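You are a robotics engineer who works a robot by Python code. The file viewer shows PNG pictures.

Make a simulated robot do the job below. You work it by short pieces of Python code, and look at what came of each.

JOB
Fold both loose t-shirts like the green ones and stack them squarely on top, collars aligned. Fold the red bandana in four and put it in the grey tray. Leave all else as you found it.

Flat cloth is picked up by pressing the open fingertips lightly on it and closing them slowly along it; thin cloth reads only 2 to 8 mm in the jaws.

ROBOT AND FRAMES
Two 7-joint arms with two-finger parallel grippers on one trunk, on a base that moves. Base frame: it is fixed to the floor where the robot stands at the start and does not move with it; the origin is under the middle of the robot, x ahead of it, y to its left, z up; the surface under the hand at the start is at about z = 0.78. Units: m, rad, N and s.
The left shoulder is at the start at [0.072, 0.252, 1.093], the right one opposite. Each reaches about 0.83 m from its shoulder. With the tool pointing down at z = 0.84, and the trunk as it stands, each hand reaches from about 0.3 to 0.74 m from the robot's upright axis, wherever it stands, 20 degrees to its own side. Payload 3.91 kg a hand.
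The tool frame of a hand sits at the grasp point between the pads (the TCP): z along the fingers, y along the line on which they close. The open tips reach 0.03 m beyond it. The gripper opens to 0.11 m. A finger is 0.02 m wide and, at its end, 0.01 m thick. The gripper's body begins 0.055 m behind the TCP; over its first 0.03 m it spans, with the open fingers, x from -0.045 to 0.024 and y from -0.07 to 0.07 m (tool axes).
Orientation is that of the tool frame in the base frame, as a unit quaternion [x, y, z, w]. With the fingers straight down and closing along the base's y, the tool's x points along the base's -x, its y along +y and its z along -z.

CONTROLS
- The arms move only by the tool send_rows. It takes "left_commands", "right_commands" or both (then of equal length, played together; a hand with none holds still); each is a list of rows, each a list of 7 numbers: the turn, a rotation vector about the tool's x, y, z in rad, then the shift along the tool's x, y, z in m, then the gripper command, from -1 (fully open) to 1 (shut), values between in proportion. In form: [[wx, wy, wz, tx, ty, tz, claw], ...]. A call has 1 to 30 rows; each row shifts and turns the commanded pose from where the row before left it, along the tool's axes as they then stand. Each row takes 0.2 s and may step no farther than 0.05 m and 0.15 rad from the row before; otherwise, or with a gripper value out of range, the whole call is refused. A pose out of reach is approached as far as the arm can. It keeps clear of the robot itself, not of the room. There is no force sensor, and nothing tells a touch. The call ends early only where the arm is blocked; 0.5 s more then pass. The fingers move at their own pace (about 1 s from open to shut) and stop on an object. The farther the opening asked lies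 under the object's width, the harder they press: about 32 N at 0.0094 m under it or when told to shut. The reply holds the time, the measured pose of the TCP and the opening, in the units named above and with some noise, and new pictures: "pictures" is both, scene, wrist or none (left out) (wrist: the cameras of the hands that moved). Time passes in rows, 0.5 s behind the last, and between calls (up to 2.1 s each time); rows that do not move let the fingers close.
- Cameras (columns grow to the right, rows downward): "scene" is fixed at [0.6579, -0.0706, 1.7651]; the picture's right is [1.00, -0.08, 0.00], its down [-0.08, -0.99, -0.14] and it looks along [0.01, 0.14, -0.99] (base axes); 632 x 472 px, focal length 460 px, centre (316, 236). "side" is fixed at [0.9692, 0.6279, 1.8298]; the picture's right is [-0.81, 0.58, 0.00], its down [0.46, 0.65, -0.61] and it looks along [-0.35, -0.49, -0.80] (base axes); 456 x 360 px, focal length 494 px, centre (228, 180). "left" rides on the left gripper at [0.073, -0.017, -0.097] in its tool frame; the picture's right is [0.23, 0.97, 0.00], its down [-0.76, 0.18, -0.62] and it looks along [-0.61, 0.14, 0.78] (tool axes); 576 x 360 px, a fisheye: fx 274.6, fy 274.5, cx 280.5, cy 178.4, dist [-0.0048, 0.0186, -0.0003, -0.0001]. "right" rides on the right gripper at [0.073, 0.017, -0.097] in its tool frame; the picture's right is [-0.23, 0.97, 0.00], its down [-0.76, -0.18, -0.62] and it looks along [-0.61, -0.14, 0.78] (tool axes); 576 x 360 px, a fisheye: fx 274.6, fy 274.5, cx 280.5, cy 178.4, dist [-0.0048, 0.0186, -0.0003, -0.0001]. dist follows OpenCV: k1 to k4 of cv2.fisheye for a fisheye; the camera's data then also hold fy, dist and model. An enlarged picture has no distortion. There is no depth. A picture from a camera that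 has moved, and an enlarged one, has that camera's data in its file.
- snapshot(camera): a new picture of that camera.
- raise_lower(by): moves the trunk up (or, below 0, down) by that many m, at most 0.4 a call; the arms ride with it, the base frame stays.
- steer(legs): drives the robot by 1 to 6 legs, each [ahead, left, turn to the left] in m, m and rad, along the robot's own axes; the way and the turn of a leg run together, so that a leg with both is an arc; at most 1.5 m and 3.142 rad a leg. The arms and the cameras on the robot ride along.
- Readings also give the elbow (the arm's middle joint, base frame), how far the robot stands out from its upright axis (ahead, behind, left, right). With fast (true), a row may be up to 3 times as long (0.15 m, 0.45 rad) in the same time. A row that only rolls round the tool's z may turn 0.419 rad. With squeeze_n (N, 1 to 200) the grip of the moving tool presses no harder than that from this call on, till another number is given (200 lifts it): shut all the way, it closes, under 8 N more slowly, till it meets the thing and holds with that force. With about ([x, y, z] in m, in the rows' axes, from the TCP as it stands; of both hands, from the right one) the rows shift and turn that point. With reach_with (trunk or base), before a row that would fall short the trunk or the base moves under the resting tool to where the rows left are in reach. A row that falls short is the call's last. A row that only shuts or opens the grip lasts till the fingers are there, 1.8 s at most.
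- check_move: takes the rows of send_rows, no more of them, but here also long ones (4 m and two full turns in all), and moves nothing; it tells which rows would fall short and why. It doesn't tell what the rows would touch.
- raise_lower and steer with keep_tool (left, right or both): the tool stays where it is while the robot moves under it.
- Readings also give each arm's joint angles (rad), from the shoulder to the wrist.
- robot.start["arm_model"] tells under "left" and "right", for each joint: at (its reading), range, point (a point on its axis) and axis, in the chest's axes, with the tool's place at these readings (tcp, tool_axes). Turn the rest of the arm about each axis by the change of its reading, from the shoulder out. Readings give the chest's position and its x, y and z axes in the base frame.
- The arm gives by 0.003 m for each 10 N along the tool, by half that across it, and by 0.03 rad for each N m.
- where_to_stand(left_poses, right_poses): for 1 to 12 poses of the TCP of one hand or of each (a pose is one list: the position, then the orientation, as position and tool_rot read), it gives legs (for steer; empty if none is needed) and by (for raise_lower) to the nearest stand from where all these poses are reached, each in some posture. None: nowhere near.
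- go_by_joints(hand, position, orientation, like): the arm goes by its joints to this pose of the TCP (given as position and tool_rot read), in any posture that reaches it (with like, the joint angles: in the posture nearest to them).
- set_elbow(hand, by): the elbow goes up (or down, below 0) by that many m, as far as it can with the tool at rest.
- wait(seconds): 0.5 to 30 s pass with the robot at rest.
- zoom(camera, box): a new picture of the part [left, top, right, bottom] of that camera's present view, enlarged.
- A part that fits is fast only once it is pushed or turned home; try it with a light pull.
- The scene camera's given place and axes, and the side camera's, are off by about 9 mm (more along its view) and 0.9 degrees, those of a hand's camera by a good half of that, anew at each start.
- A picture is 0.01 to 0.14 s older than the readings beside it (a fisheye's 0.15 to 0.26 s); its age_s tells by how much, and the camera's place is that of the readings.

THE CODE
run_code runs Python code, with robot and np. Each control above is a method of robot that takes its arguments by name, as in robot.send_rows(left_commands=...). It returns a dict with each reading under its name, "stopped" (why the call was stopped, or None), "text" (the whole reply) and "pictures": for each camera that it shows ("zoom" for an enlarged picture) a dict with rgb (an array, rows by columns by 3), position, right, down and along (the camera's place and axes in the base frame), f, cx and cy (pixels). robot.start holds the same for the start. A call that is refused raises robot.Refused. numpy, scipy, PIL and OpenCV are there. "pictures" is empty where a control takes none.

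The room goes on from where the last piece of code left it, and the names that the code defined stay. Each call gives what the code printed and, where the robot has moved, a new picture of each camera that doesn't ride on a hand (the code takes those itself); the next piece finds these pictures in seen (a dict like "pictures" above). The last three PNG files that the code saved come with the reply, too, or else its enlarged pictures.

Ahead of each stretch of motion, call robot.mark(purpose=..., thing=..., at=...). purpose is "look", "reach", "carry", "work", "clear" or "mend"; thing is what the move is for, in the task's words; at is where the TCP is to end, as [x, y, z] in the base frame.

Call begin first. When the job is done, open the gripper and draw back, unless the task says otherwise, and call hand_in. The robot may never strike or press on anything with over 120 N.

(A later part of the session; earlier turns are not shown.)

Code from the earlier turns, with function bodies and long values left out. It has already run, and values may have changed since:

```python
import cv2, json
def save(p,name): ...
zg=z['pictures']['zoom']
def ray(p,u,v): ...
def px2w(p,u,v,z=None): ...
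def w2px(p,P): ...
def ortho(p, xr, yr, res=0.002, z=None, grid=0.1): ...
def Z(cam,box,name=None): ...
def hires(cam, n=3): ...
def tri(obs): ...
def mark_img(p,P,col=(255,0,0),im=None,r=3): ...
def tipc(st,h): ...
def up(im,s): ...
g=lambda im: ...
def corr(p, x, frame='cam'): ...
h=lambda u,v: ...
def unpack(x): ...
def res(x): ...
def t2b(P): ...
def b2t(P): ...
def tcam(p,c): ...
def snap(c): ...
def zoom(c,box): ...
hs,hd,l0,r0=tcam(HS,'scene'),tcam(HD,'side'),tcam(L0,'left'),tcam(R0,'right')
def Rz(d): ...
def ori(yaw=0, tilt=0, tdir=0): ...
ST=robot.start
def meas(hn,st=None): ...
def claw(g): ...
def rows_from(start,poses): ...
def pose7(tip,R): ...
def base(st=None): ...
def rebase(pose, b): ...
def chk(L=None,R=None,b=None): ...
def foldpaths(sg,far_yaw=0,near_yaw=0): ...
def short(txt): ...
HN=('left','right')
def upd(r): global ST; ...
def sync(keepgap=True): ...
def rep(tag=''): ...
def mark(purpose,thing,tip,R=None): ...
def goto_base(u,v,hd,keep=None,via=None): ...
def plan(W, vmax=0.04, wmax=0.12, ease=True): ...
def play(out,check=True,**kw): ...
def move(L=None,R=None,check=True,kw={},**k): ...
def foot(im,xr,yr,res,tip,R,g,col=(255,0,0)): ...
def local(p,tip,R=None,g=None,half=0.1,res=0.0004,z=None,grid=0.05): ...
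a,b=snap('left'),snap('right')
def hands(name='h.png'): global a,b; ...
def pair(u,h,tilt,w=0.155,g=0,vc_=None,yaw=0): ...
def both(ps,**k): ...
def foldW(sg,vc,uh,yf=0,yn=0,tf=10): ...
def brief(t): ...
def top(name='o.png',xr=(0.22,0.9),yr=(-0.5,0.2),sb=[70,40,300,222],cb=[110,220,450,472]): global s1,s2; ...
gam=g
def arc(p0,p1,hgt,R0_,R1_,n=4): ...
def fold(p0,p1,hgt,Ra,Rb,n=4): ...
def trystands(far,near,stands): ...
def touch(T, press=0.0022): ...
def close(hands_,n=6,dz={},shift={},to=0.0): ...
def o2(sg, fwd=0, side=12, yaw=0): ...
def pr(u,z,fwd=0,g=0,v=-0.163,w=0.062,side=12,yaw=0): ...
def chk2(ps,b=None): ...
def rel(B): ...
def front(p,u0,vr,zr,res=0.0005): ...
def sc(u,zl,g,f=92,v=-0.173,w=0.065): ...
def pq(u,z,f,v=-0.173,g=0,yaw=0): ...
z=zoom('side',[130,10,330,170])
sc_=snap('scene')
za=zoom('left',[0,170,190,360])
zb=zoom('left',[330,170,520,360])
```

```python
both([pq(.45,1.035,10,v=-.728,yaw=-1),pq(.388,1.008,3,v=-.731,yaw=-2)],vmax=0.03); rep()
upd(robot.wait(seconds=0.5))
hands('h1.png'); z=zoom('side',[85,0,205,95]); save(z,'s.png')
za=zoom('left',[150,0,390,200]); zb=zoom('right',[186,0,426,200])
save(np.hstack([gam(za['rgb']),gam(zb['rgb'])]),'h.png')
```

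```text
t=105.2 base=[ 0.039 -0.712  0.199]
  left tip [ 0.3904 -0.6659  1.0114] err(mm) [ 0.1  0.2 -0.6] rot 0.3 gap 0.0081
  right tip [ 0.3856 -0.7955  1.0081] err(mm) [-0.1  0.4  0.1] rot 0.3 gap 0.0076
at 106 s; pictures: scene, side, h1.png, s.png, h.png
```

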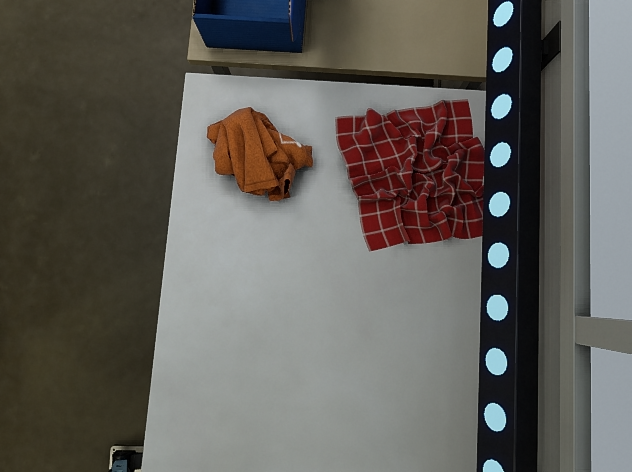

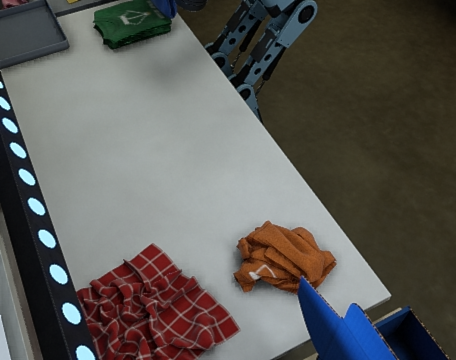

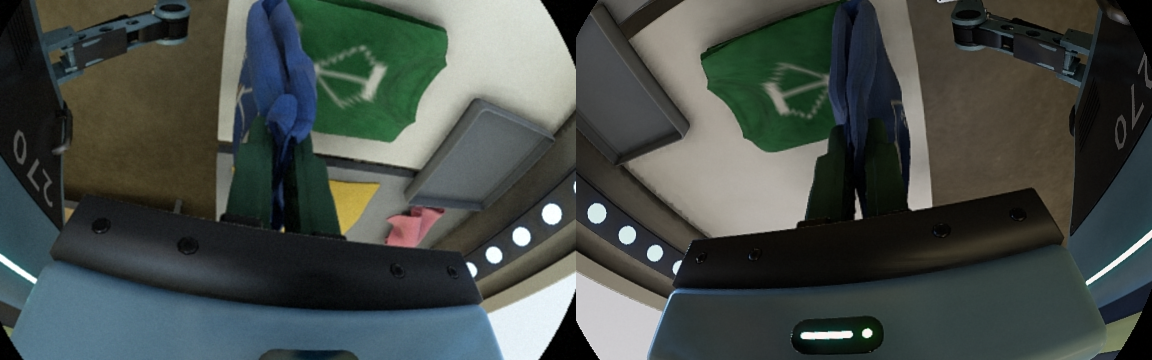

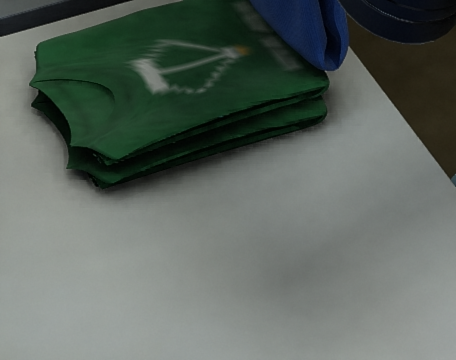

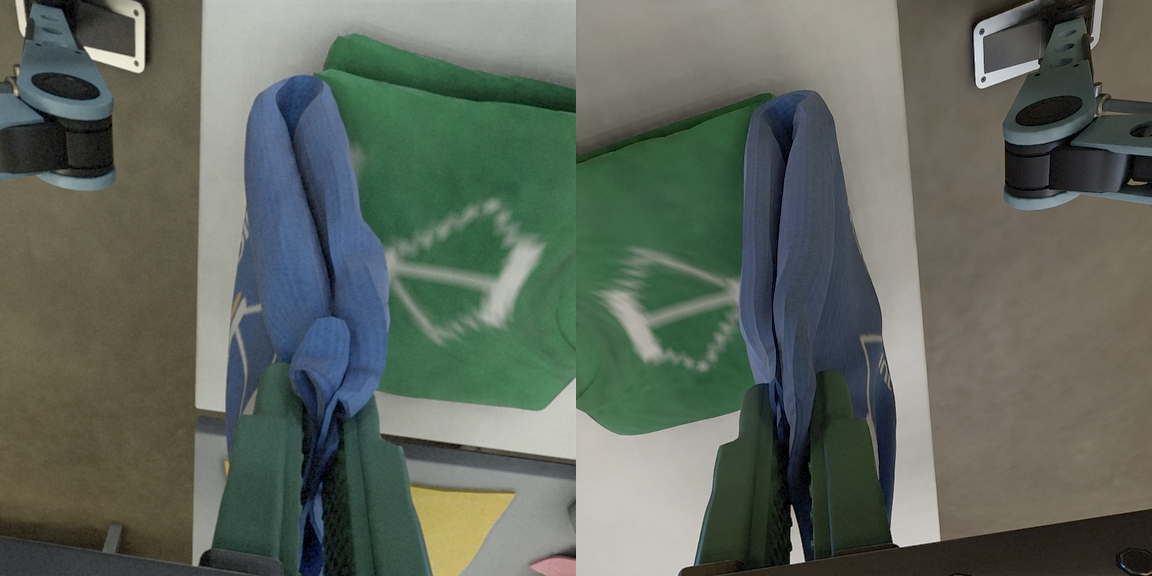

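```python
print('blue L',px2w(za,300,76,0.828),tri([(za,300,76),(z,333,68)]))
print('blue R',px2w(zb,795-576,92,0.822))
print('green nearL',px2w(za,318,72,0.808),'nearR',px2w(zb,770-576,96,0.802))
print('collar',tri([(a,446,66),(b,744-576,137)]),tri([(a,414,121),(b,708-576,90)]))
print('shoulders',tri([(a,446,32),(b,765-576,151)]),tri([(a,392,142),(b,701-576,58)]))
save(np.hstack([ortho(a,(0.3,0.7),(-0.92,-0.52),0.0007,z=0.808,grid=.05),ortho(b,(0.3,0.7),(-0.92,-0.52),0.0007,z=0.802,grid=.05)]),'o.png')
```

```text
blue L [ 0.3796 -0.6369  0.828 ] (array([ 0.3795, -0.6366,  0.8292]), array([0.0001, 0.0001]))
blue R [ 0.3803 -0.8258  0.822 ]
green nearL [ 0.3884 -0.6383  0.808 ] nearR [ 0.3944 -0.8227  0.802 ]
collar (array([ 0.6212, -0.6659,  0.805 ]), array([0.0043, 0.0043])) (array([ 0.624 , -0.7699,  0.8059]), array([0.0028, 0.0028]))
shoulders (array([ 0.6017, -0.6223,  0.7998]), array([0.0012, 0.0012])) (array([ 0.6055, -0.8194,  0.8064]), array([0.005, 0.005]))
at 106 s; pictures: o.png
```

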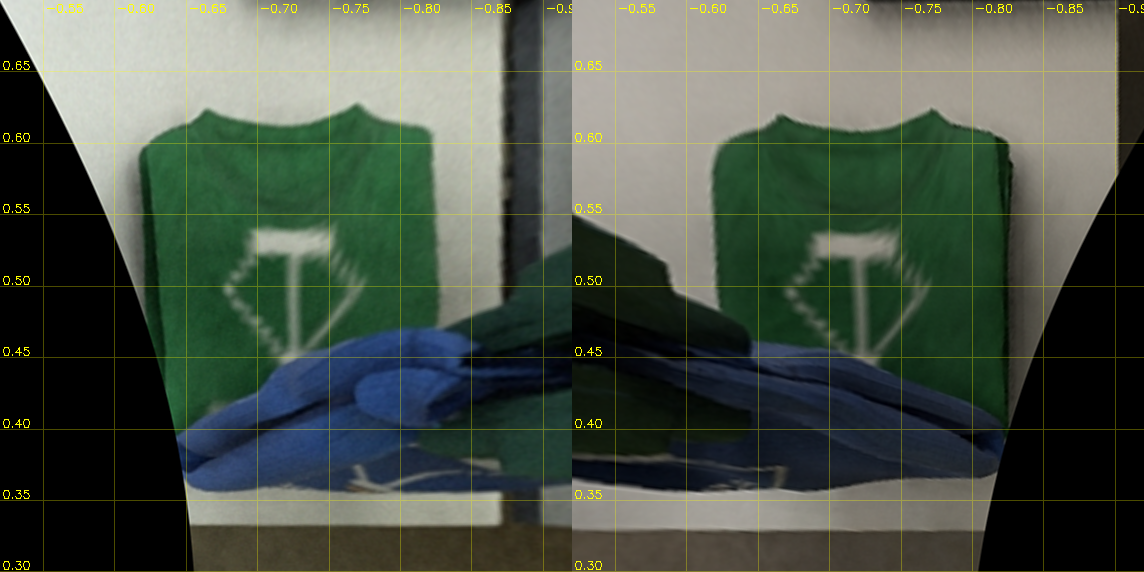

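```python
seq=[pq(.403,.987,-2,v=-.731,yaw=-1),pq(.455,.955,-10,v=-.730,yaw=1),pq(.515,.895,-20,v=-.728,yaw=2.5),pq(.553,.842,-28,v=-.727,yaw=3)]
print(chk2(seq+[pq(.566,.822,-30,v=-.726,yaw=3),pq(.60,.825,-28,v=-.726,yaw=3,g=.035),pq(.64,.85,-15,v=-.726,yaw=3,g=.04)]))
both(seq,vmax=0.02); rep()
hands('h1.png'); z=zoom('side',[75,0,205,100]); save(z,'s.png')
save(np.hstack([ortho(a,(0.3,0.7),(-0.92,-0.52),0.0007,z=0.818,grid=.05),ortho(b,(0.3,0.7),(-0.92,-0.52),0.0007,z=0.812,grid=.05)]),'o.png')
```

```text
every row is in reach
 t=111.6 base=[ 0.039 -0.712  0.199]
  left tip [ 0.5488 -0.6626  0.8464] err(mm) [-0.8 -0.6  0.4] rot 0.4 gap 0.0081
  right tip [ 0.5559 -0.7919  0.8422] err(mm) [-0.5  0.   0.2] rot 0.0 gap 0.0076
at 112 s; pictures: scene, side, h1.png, s.png, o.png
```

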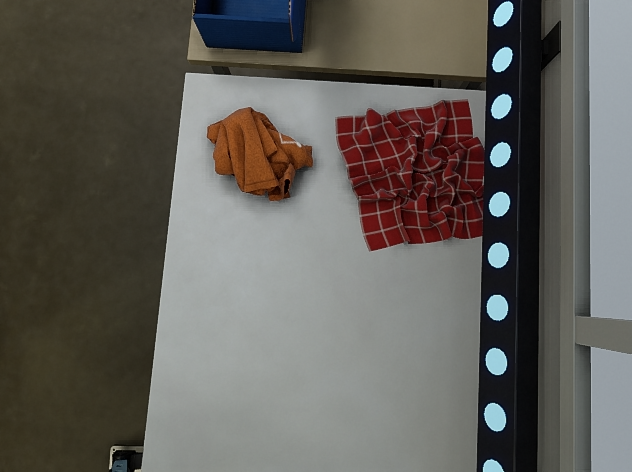

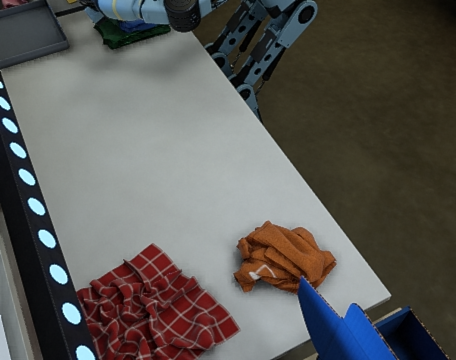

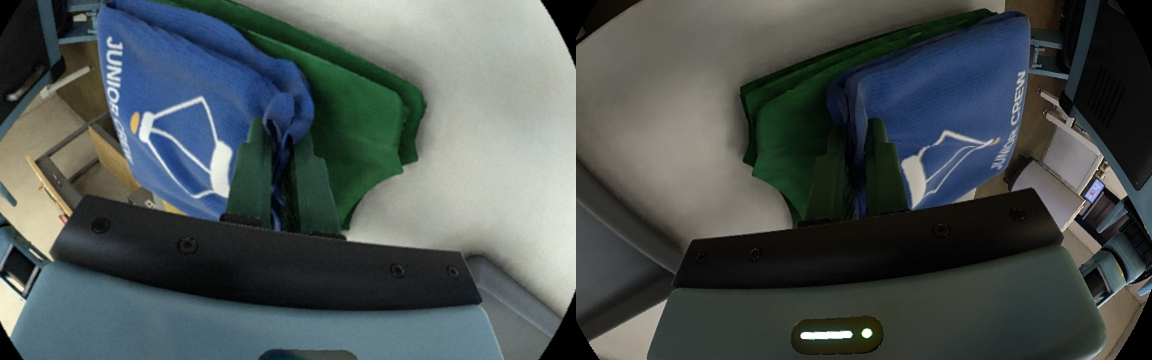

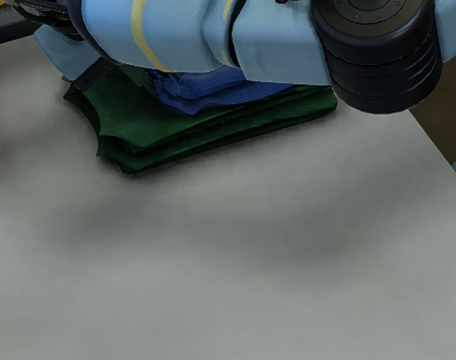

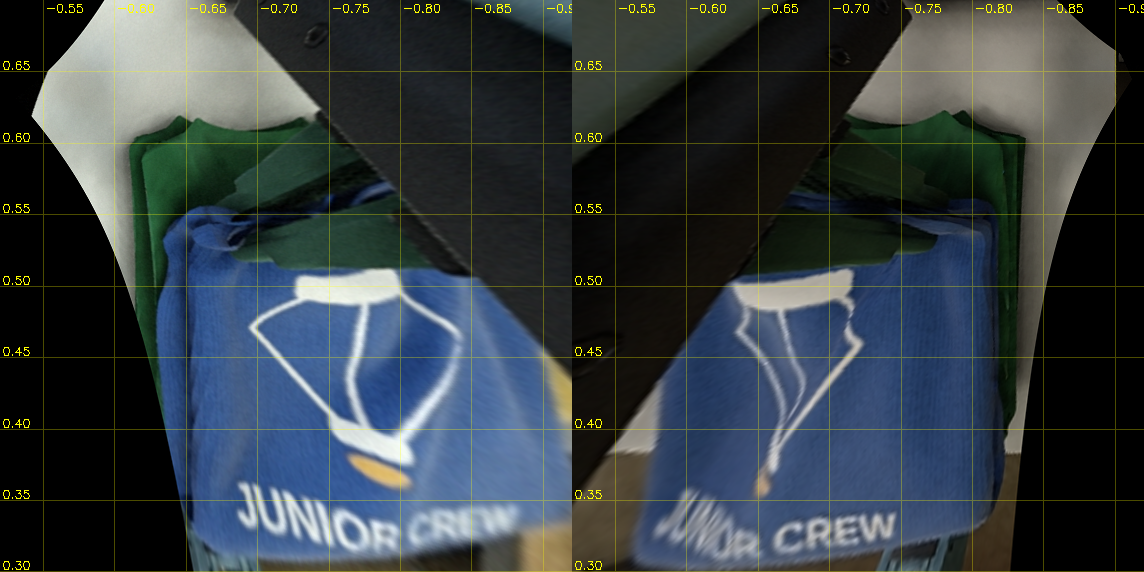

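```python
za=zoom('left',[70,0,290,220]); zb=zoom('right',[280,0,500,220])
save(np.hstack([gam(za['rgb']),gam(zb['rgb'])]),'h.png')
print('knob',tri([(a,133,127),(b,996-576,141)]))
for zz in(0.83,0.84):
    save(np.hstack([ortho(a,(0.3,0.7),(-0.92,-0.52),0.0007,z=zz+.005,grid=.05),ortho(b,(0.3,0.7),(-0.92,-0.52),0.0007,z=zz,grid=.05)]),'o%d.png'%(zz*100))
```

```text
knob (array([ 0.4325, -0.7248,  0.8562]), array([0.0024, 0.0024]))
at 112 s; pictures: h.png, o83.png, o84.png
```

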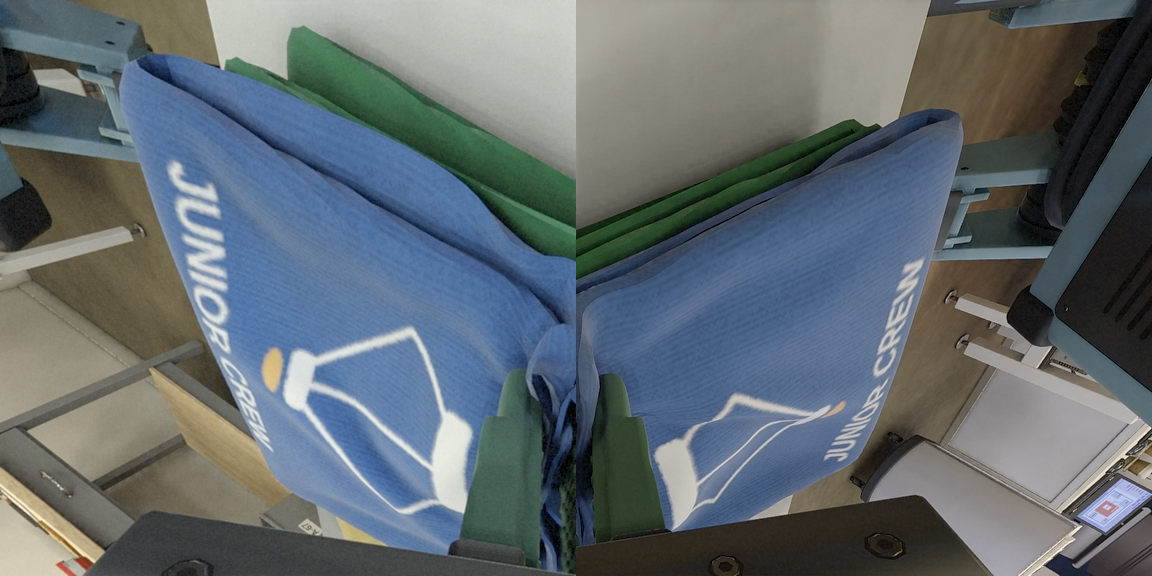

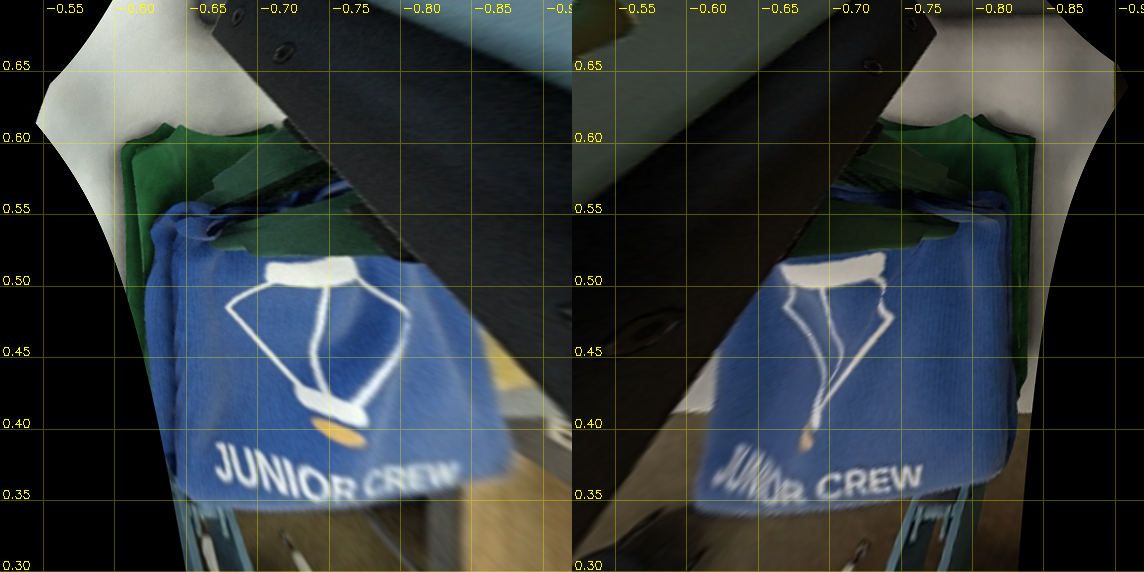

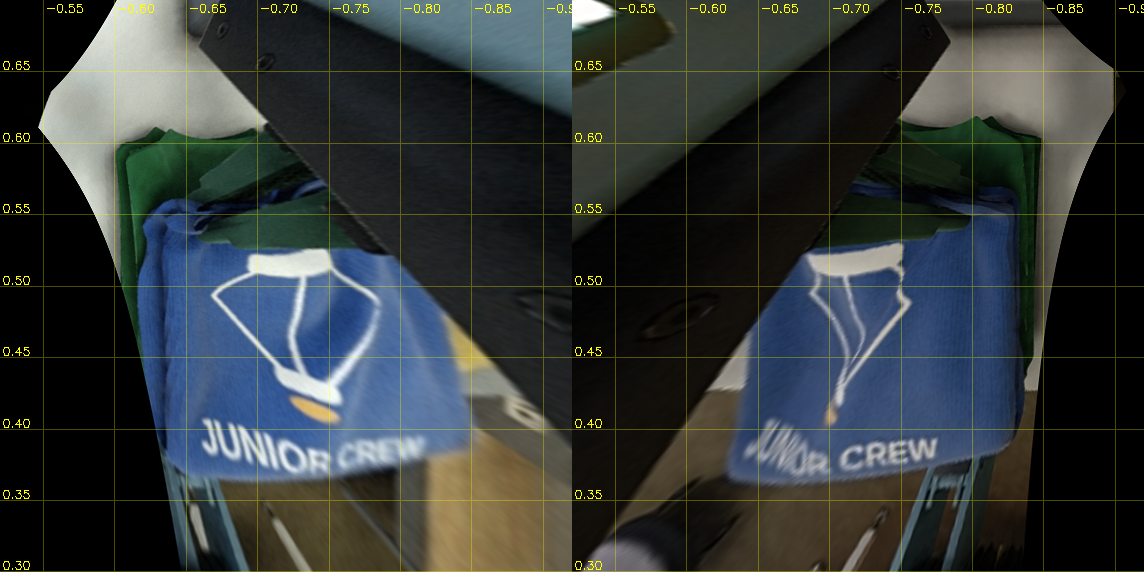

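```python
both([pq(.563,.827,-30,v=-.726,yaw=1)],vmax=0.012)
mark('clear','folded blue t-shirt',[0.63,-0.66,0.92])
both([pq(.567,.827,-30,v=-.726,yaw=1,g=.028),pq(.60,.829,-28,v=-.726,yaw=1,g=.034),pq(.635,.84,-18,v=-.726,yaw=1,g=.04),pq(.63,.885,-8,v=-.726,yaw=1,g=.04),pq(.56,.96,0,v=-.726,yaw=0,g=.04)],vmax=0.024); rep()
hands('h1.png'); z=zoom('side',[75,0,205,100]); save(z,'s.png')
save(np.hstack([ortho(a,(0.3,0.7),(-0.92,-0.52),0.0007,z=0.84,grid=.05),ortho(b,(0.3,0.7),(-0.92,-0.52),0.0007,z=0.835,grid=.05)]),'o.png')
```

```text
t=116.1 base=[ 0.039 -0.712  0.199]
  left tip [ 0.56   -0.6607  0.9642] err(mm) [0.  0.3 0.2] rot 0.0 gap 0.0397
  right tip [ 0.5598 -0.7912  0.9606] err(mm) [-0.2 -0.2  0.6] rot 0.3 gap 0.0403
at 116 s; pictures: scene, side, h1.png, s.png, o.png
```

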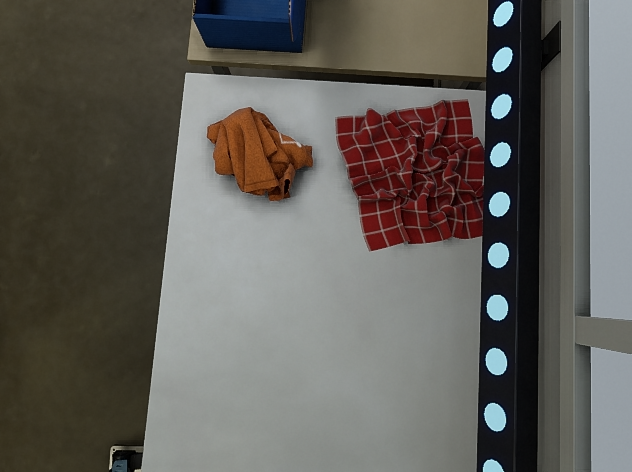

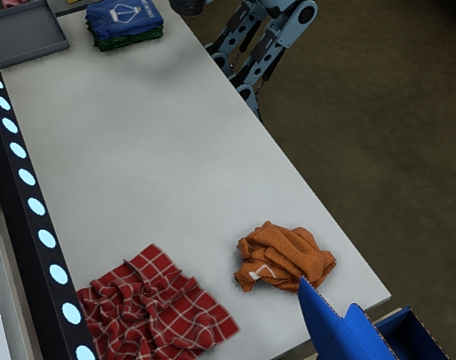

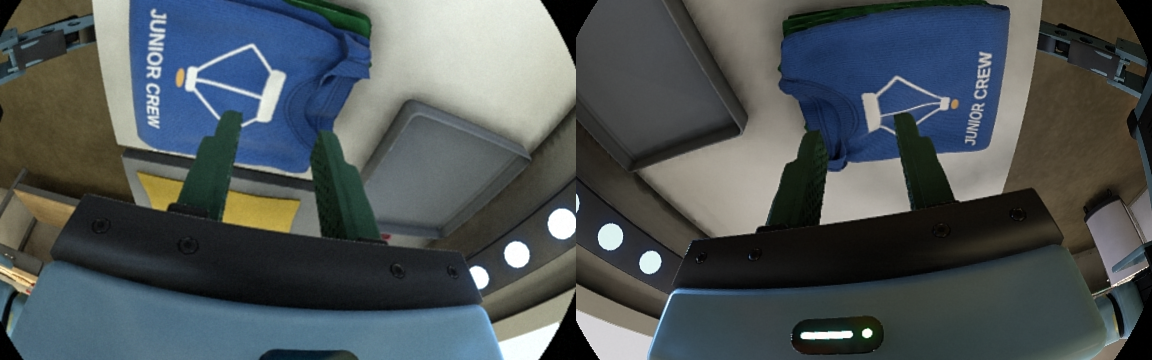

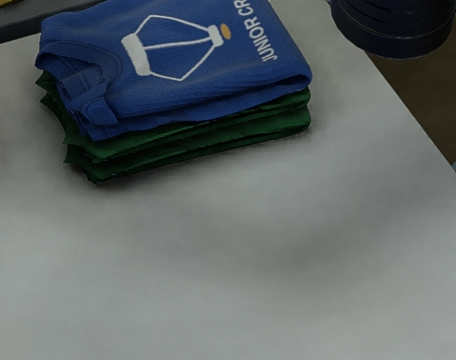

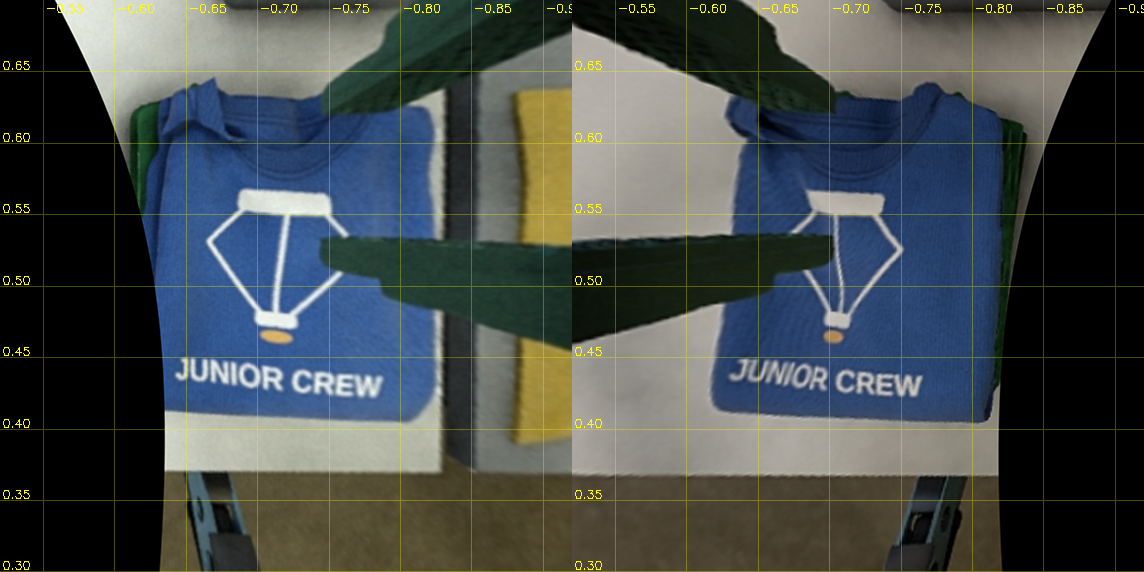

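```python
z=zoom('side',[80,0,180,76])
save(np.hstack([gam(ortho(tcam(zg,'side'),(0.33,0.7),(-0.92,-0.55),0.0006,z=0.78,grid=.05)),gam(ortho(z,(0.33,0.7),(-0.92,-0.55),0.0006,z=0.78,grid=.05))]),'o.png')
save(up(gam(z['rgb']),2),'s.png')
print('knob',tri([(a,180,76),(b,955-576,104)]))
za=zoom('left',[120,0,390,200]); zb=zoom('right',[186,0,456,200])
save(np.hstack([gam(za['rgb']),gam(zb['rgb'])]),'h.png')
```

```text
knob (array([ 0.4665, -0.709 ,  0.8438]), array([0.0001, 0.0001]))
at 116 s; pictures: o.png, s.png, h.png
```

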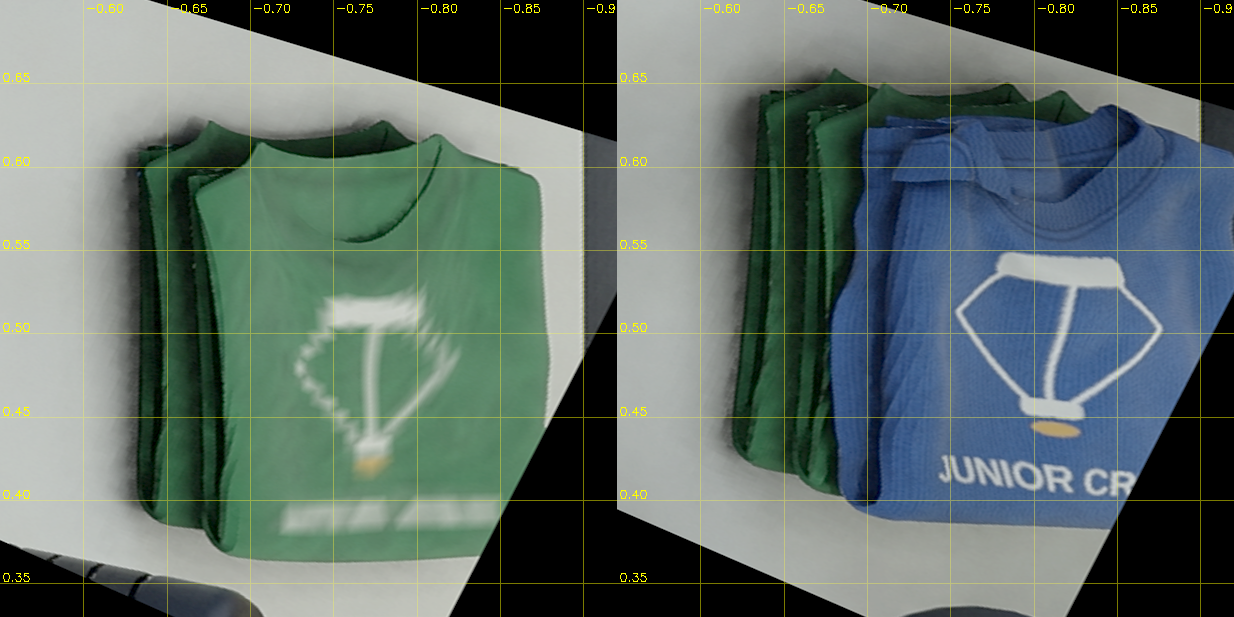

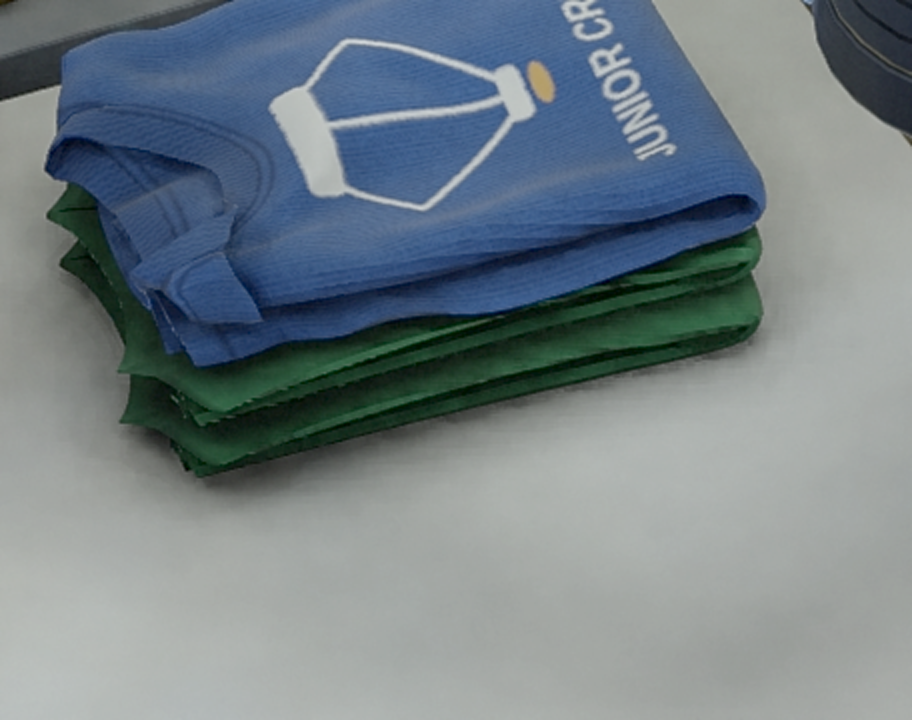

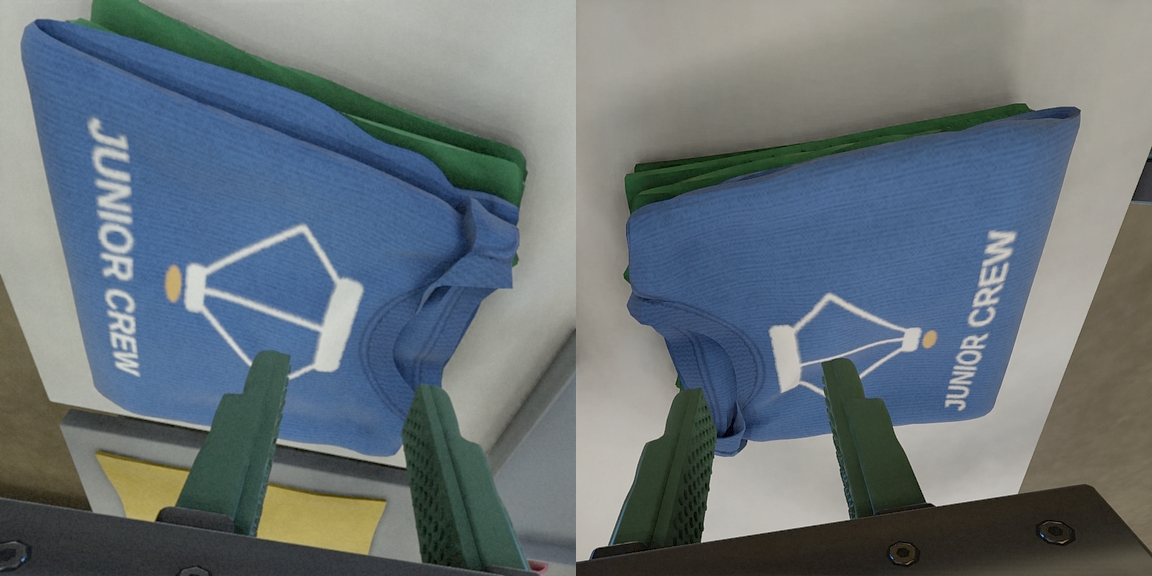

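```python
def mosaic(cam,box,nx,ny):
    # sharp enlarged view of a box, from tiles
    b=robot.snapshot(camera=cam)['pictures'][cam]; H,W=b['rgb'].shape[:2]
    tw=(box[2]-box[0])/nx; th=(box[3]-box[1])/ny; s=min(W/tw,H/th)
    OW,OH=int((box[2]-box[0])*s),int((box[3]-box[1])*s); out=np.zeros((OH,OW,3),np.uint8)
    cx,cy=(b['cx']-box[0])*s,(b['cy']-box[1])*s
    for i in range(ny):
        for j in range(nx):
            p=robot.zoom(camera=cam,box=[box[0]+j*tw,box[1]+i*th,box[0]+(j+1)*tw,box[1]+(i+1)*th])['pictures']['zoom']
            k=b['f']*s/p['f']; M=np.array([[k,0,cx-k*p['cx']],[0,k,cy-k*p['cy']]])
            w=cv2.warpAffine(p['rgb'],M,(OW,OH),flags=cv2.INTER_CUBIC,borderMode=cv2.BORDER_REPLICATE)
            r0_,r1_,c0,c1=int(i*th*s),int((i+1)*th*s)+1,int(j*tw*s),int((j+1)*tw*s)+1
            out[r0_:r1_,c0:c1]=w[r0_:r1_,c0:c1]
    q=dict(b); q.update(rgb=out,f=b['f']*s,cx=cx,cy=cy); return tcam(q,cam)
m1=mosaic('scene',[195,98,325,208],1,2); m2=mosaic('side',[225,212,345,302],2,2)
m1=zoom('scene',[196,102,326,206])
save(up(gam(m1['rgb']),2),'s1.png'); save(gam(m2['rgb']),'s2.png'); print(m2['rgb'].shape)
```

```text
(684, 912, 3)
at 116 s; pictures: s1.png, s2.png
```

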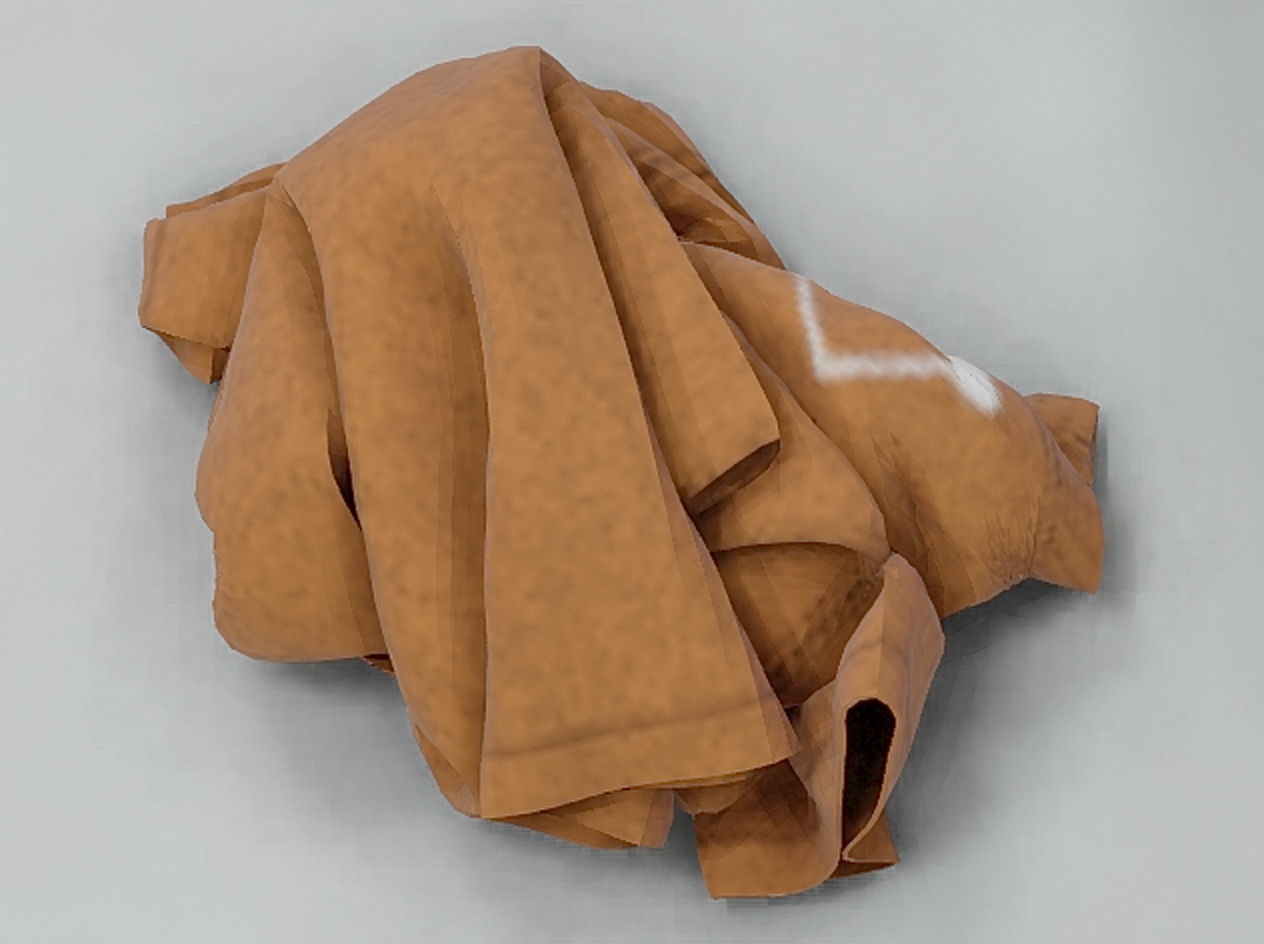

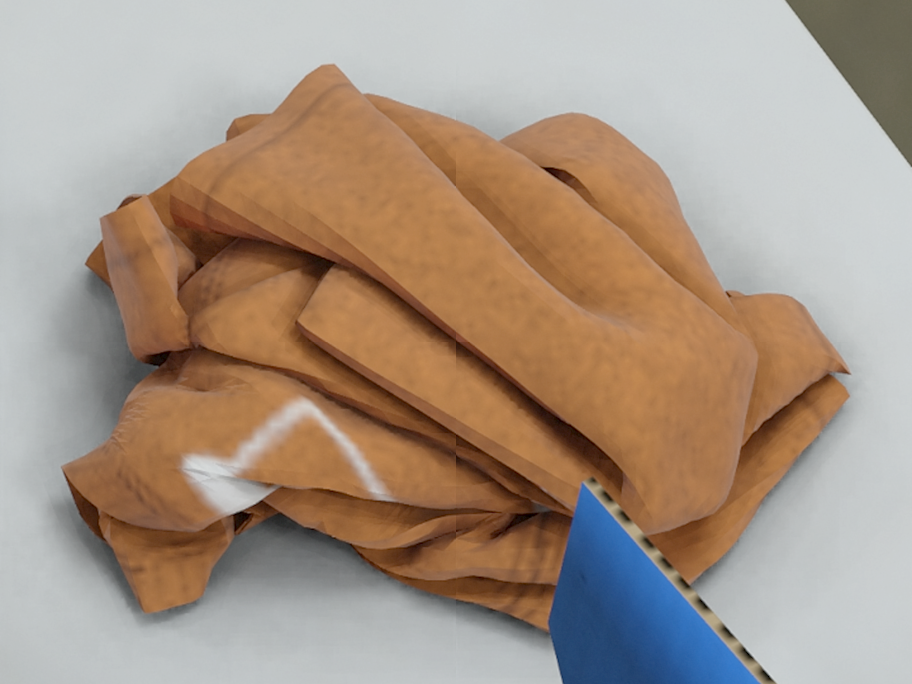

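```python
save(gam(zoom('scene',[180,0,330,112])['rgb']),'s1.png'); save(gam(zoom('side',[280,250,420,360])['rgb']),'s2.png')
for p1,p2 in[((585,82),(906,828)),((388,37),(1227,921)),((580,45),(1030,953)),((604,104),(906,828))]: print(p1,p2,*tri([(hs,*p1),(hd,*p2)]))
for nm,p1,p2 in[('hem a',(483,815),(333,66)),('hem b',(797,755),(172,220)),('side',(780,440),(298,325)),('apex',(535,48),(655,530)),('slvR top',(145,222),(848,373)),('slvR low',(165,205),(848,395)),('slvR b',(140,325),(800,300)),('collar a',(1100,592),(63,468)),('collar b',(1098,403),(143,612)),('slvL c',(900,860),(86,264)),('slvL ring',(890,710),(103,218)),('slvL d',(712,897),(232,120)),('logo',(820,370),(303,402))]:
    print(nm,*tri([(m1,p1[0]/2,p1[1]/2),(m2,*p2)]))
```

```text
(585, 82) (906, 828) [0.5769 0.4559 1.0177] [0.0078 0.0078]
(388, 37) (1227, 921) [0.3667 0.5644 0.887 ] [0.0007 0.0007]
(580, 45) (1030, 953) [0.5482 0.5355 0.9571] [0.0237 0.0237]
(604, 104) (906, 828) [0.5833 0.4487 1.0051] [0.0187 0.0187]
hem a [0.4926 0.226  0.8279] [0.0006 0.0006]
hem b [0.5615 0.2473 0.8177] [0.0007 0.0007]
side [0.5549 0.3116 0.8492] [0.0004 0.0004]
apex [0.4884 0.408  0.8283] [0.0009 0.0009]
slvR top [0.3901 0.3753 0.7859] [0.0008 0.0008]
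slvR low [0.3937 0.3808 0.7836] [0.0005 0.0005]
slvR b [0.3917 0.3485 0.7899] [0.0002 0.0002]
collar a [0.6264 0.2972 0.7951] [0.0003 0.0003]
collar b [0.6233 0.3461 0.7854] [0.0008 0.0008]
slvL c [0.5839 0.2318 0.7836] [0.0002 0.0002]
slvL ring [0.5863 0.2517 0.8458] [0.0027 0.0027]
slvL d [0.5343 0.2175 0.8091] [0.0091 0.0091]
logo [0.5626 0.3309 0.8409] [0.0014 0.0014]
at 116 s; pictures: s1.png, s2.png
```

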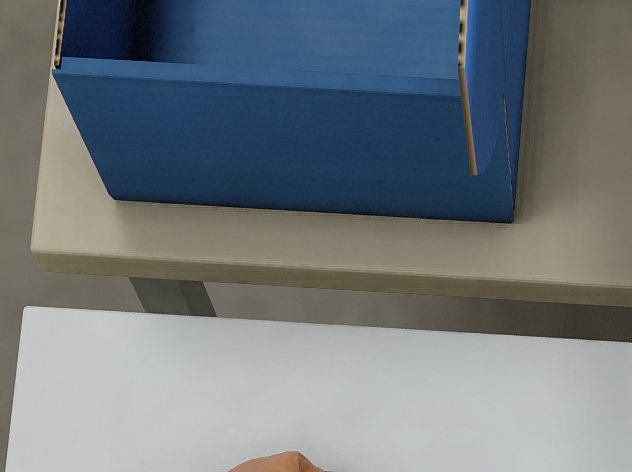

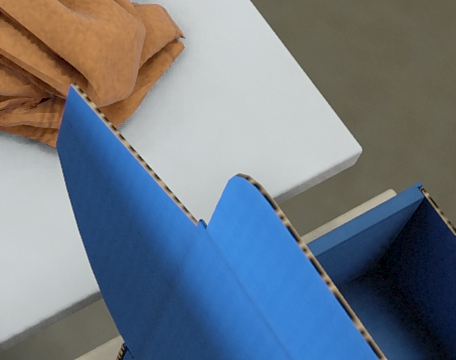

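```python
def armpts(hn):
    p,R,g=meas(hn); return b2t(ST[hn+'_elbow']),p-0.22*R[:,2]
def at(B,P):
    c=base(); return Rz(B[2]-c[2])@(P-[c[0],c[1],0])+[B[0],B[1],0]
for B in[(0.03,0.17,0),(0.0,0.15,0),(0.02,0.13,8)]:
    print(B,[at(B,x) for x in armpts('left')])
    Lp=[rel(B)[0],([0.40,0.36,0.88],ori(0),.05),([0.40,0.36,0.785],ori(0),.05)]
    Rp=[rel(B)[1],([0.57,0.22,0.88],ori(60),.05),([0.57,0.22,0.78],ori(60),.05)]
    print(brief(chk(Lp,Rp,b=B)))
```

```text
(0.03, 0.17, 0) [array([0.4186, 0.5318, 1.0999]), array([0.5511, 0.2652, 1.1794])]
every row is in reach
(0.0, 0.15, 0) [array([0.3886, 0.5118, 1.0999]), array([0.5211, 0.2452, 1.1794])]
every row is in reach
(0.02, 0.13, 8) [array([0.3545, 0.5424, 1.0999]), array([0.5227, 0.2968, 1.1794])]
every row is in reach
at 116 s; pictures: scene, side
```

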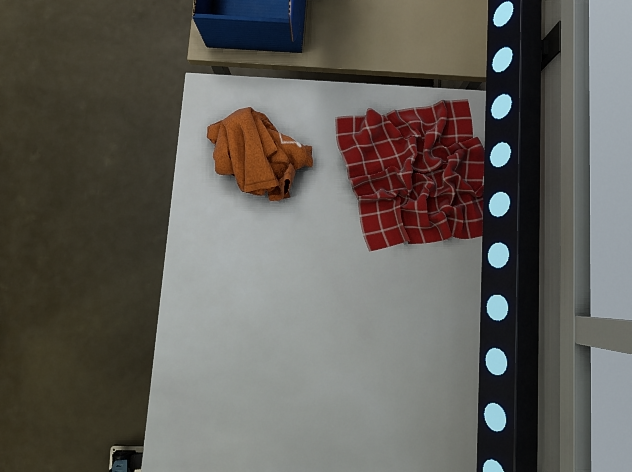

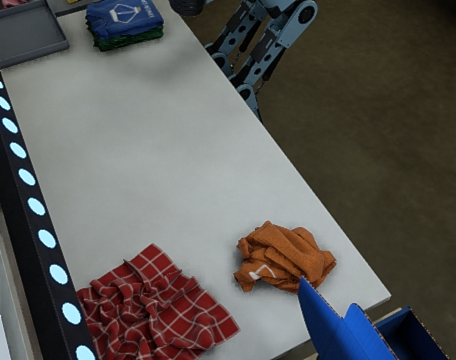

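```python
mark('reach','orange t-shirt',[0.40,0.36,0.79])
goto_base(0.01,0.13,8); rep(); print(armpts('left'))
hands('h1.png')
print(w2px(a,[0.52,0.28,0.81]),w2px(b,[0.52,0.28,0.81]))
```

```text
t=123.9 base=[0.017 0.123 7.82 ]
  left tip [0.5207 0.2496 0.9638] err(mm) [0. 0. 0.] rot 0.0 gap 0.0397
  right tip [0.5383 0.1206 0.9599] err(mm) [0. 0. 0.] rot 0.0 gap 0.0403
(array([0.3453, 0.5405, 1.099 ]), array([0.5152, 0.2948, 1.1791]))
[297.0984   7.9352] [300.8341 148.3054]
at 124 s; pictures: scene, side, h1.png
```

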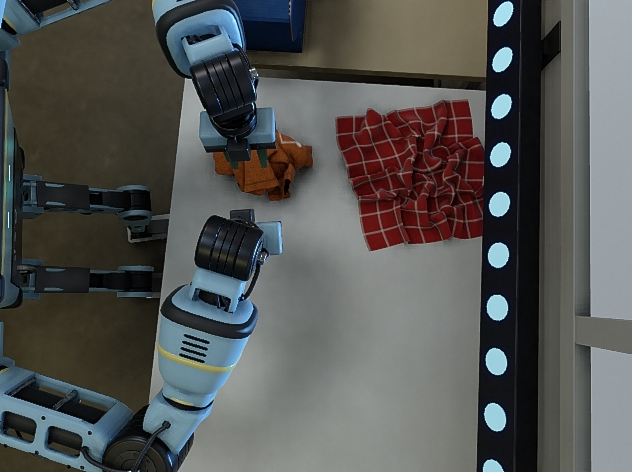

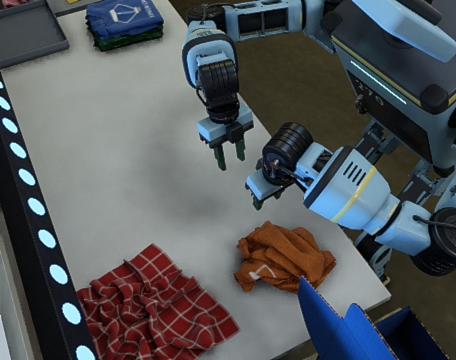

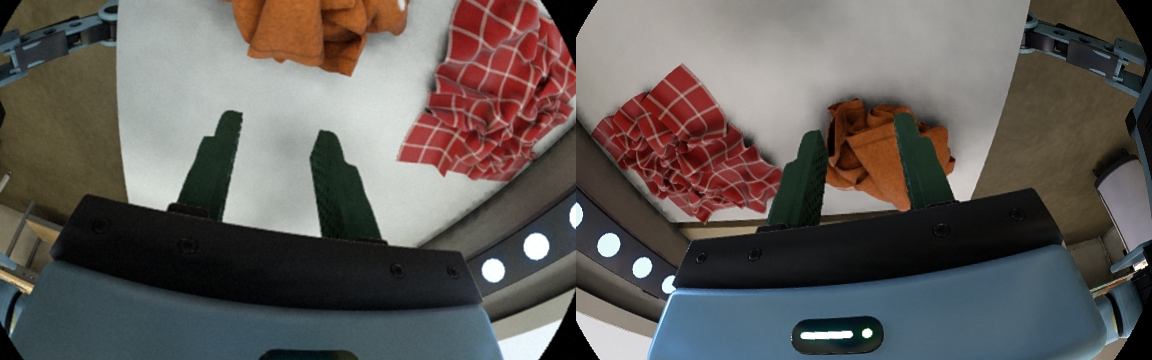

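```python
zb=zoom('right',[238,88,358,208]); save(cv2.rotate(up(gam(zb['rgb']),1.8),cv2.ROTATE_180),'s1.png')
za=zoom('left',[230,0,410,90]); save(up(gam(za['rgb']),1.8),'s2.png')
```

```text
at 124 s; pictures: s1.png, s2.png
```

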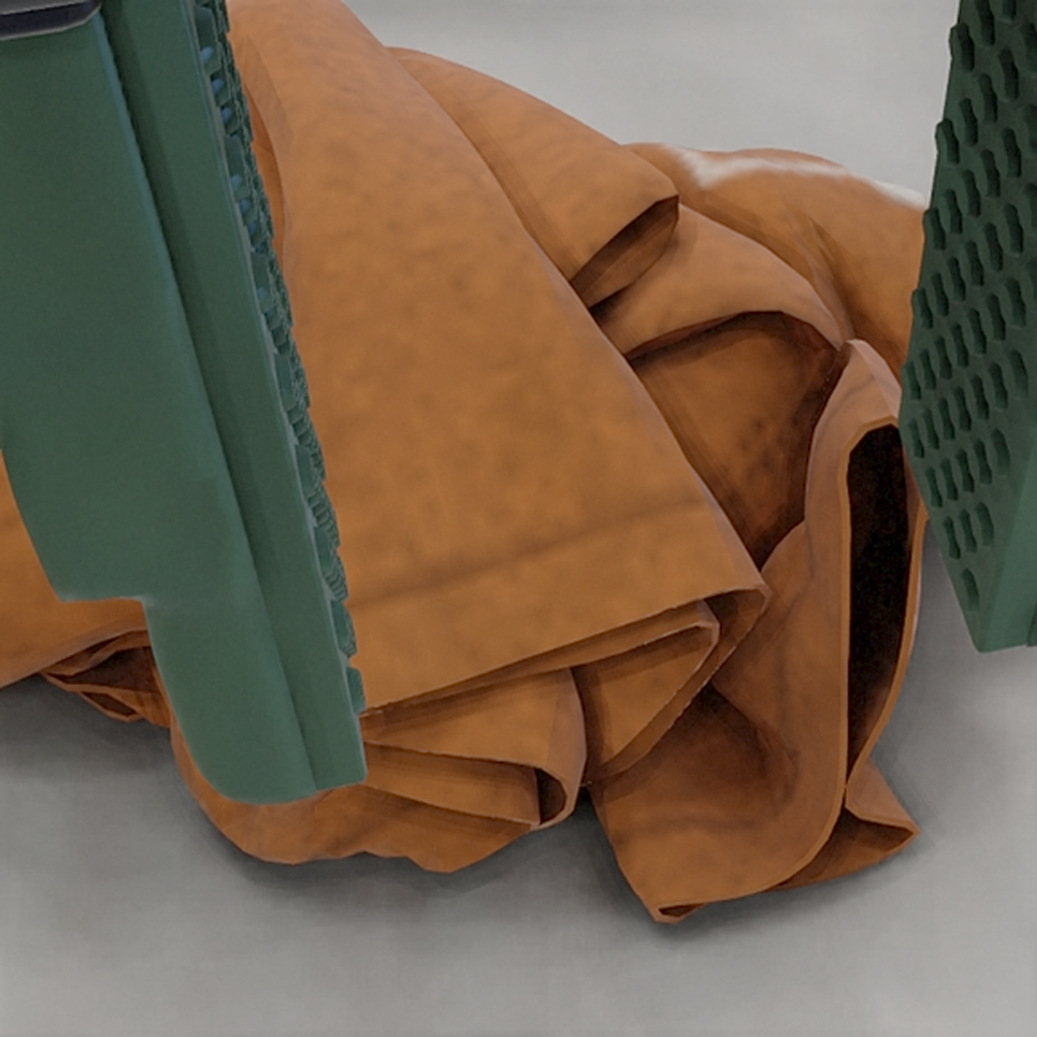

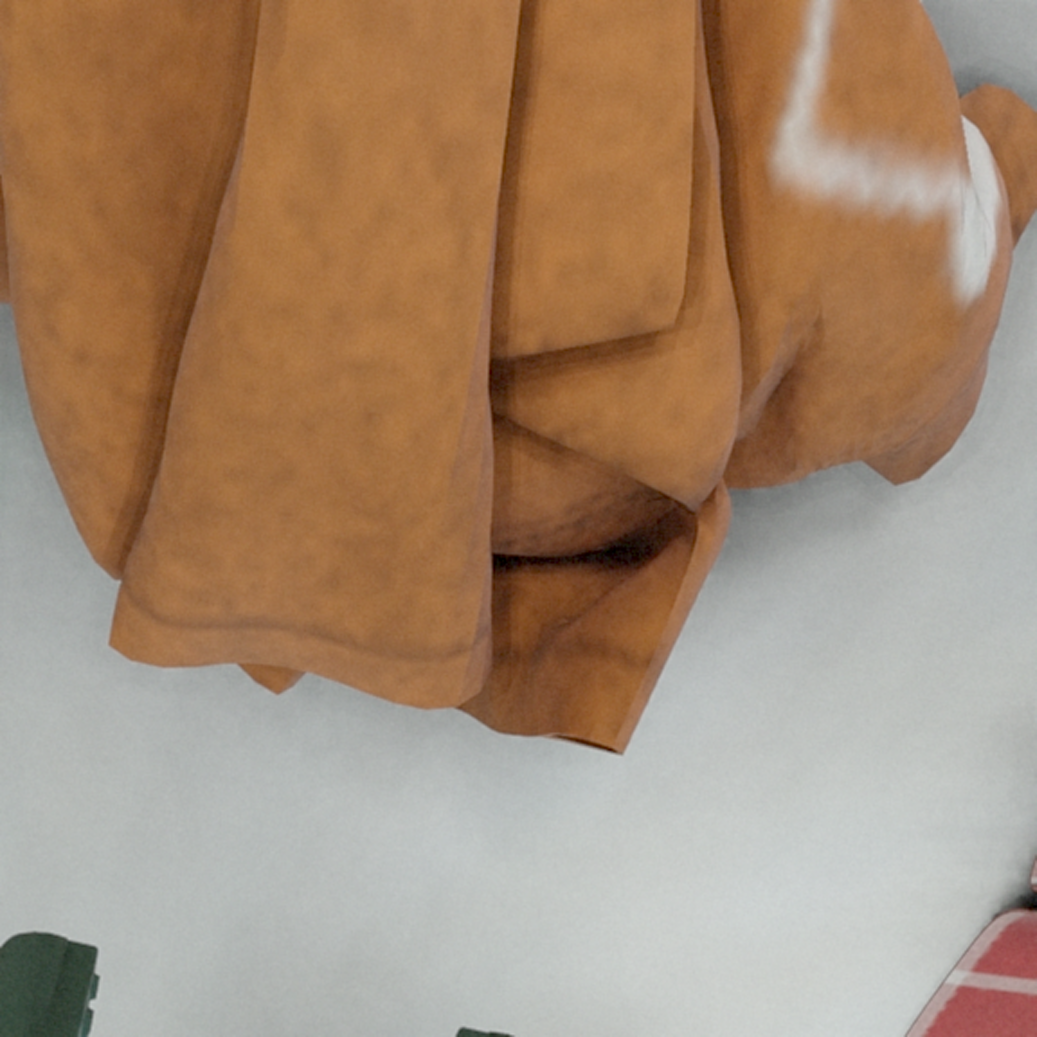

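```python
TR_=px2w(zb,(1037-665)/1.8,(1037-920)/1.8,0.783); print(TR_,tri([(zb,(1037-665)/1.8,(1037-920)/1.8),(m1,712/2,897/2)]))
RR=o2(-1,0,20); RL=ori(0)
ok=move([([0.44,0.31,0.93],ori(-40),.05),([0.385,0.362,0.845],RL,.055)],[([0.545,0.16,0.90],o2(-1,0,16),.04),([0.548,0.197,0.835],RR,.04)]); rep(); print(armpts('left'))
hands('h1.png')
za=zoom('left',[215,60,365,210]); zb=zoom('right',[215,40,365,190])
save(np.hstack([cv2.rotate(gam(za['rgb']),cv2.ROTATE_180),cv2.rotate(gam(zb['rgb']),cv2.ROTATE_180)]),'h.png')
```

```text
[0.5391 0.2142 0.783 ] (array([0.5388, 0.2222, 0.7713]), array([0.0004, 0.0004]))
 t=127.3 base=[0.017 0.124 7.82 ]
  left tip [0.3847 0.3625 0.8448] err(mm) [-0.3  0.5 -0.2] rot 0.3 gap 0.0544
  right tip [0.548  0.1976 0.8351] err(mm) [-0.   0.6  0.1] rot 0.3 gap 0.0403
(array([0.2584, 0.6431, 1.0571]), array([0.3848, 0.3616, 1.0648]))
at 127 s; pictures: scene, side, h1.png, h.png
```

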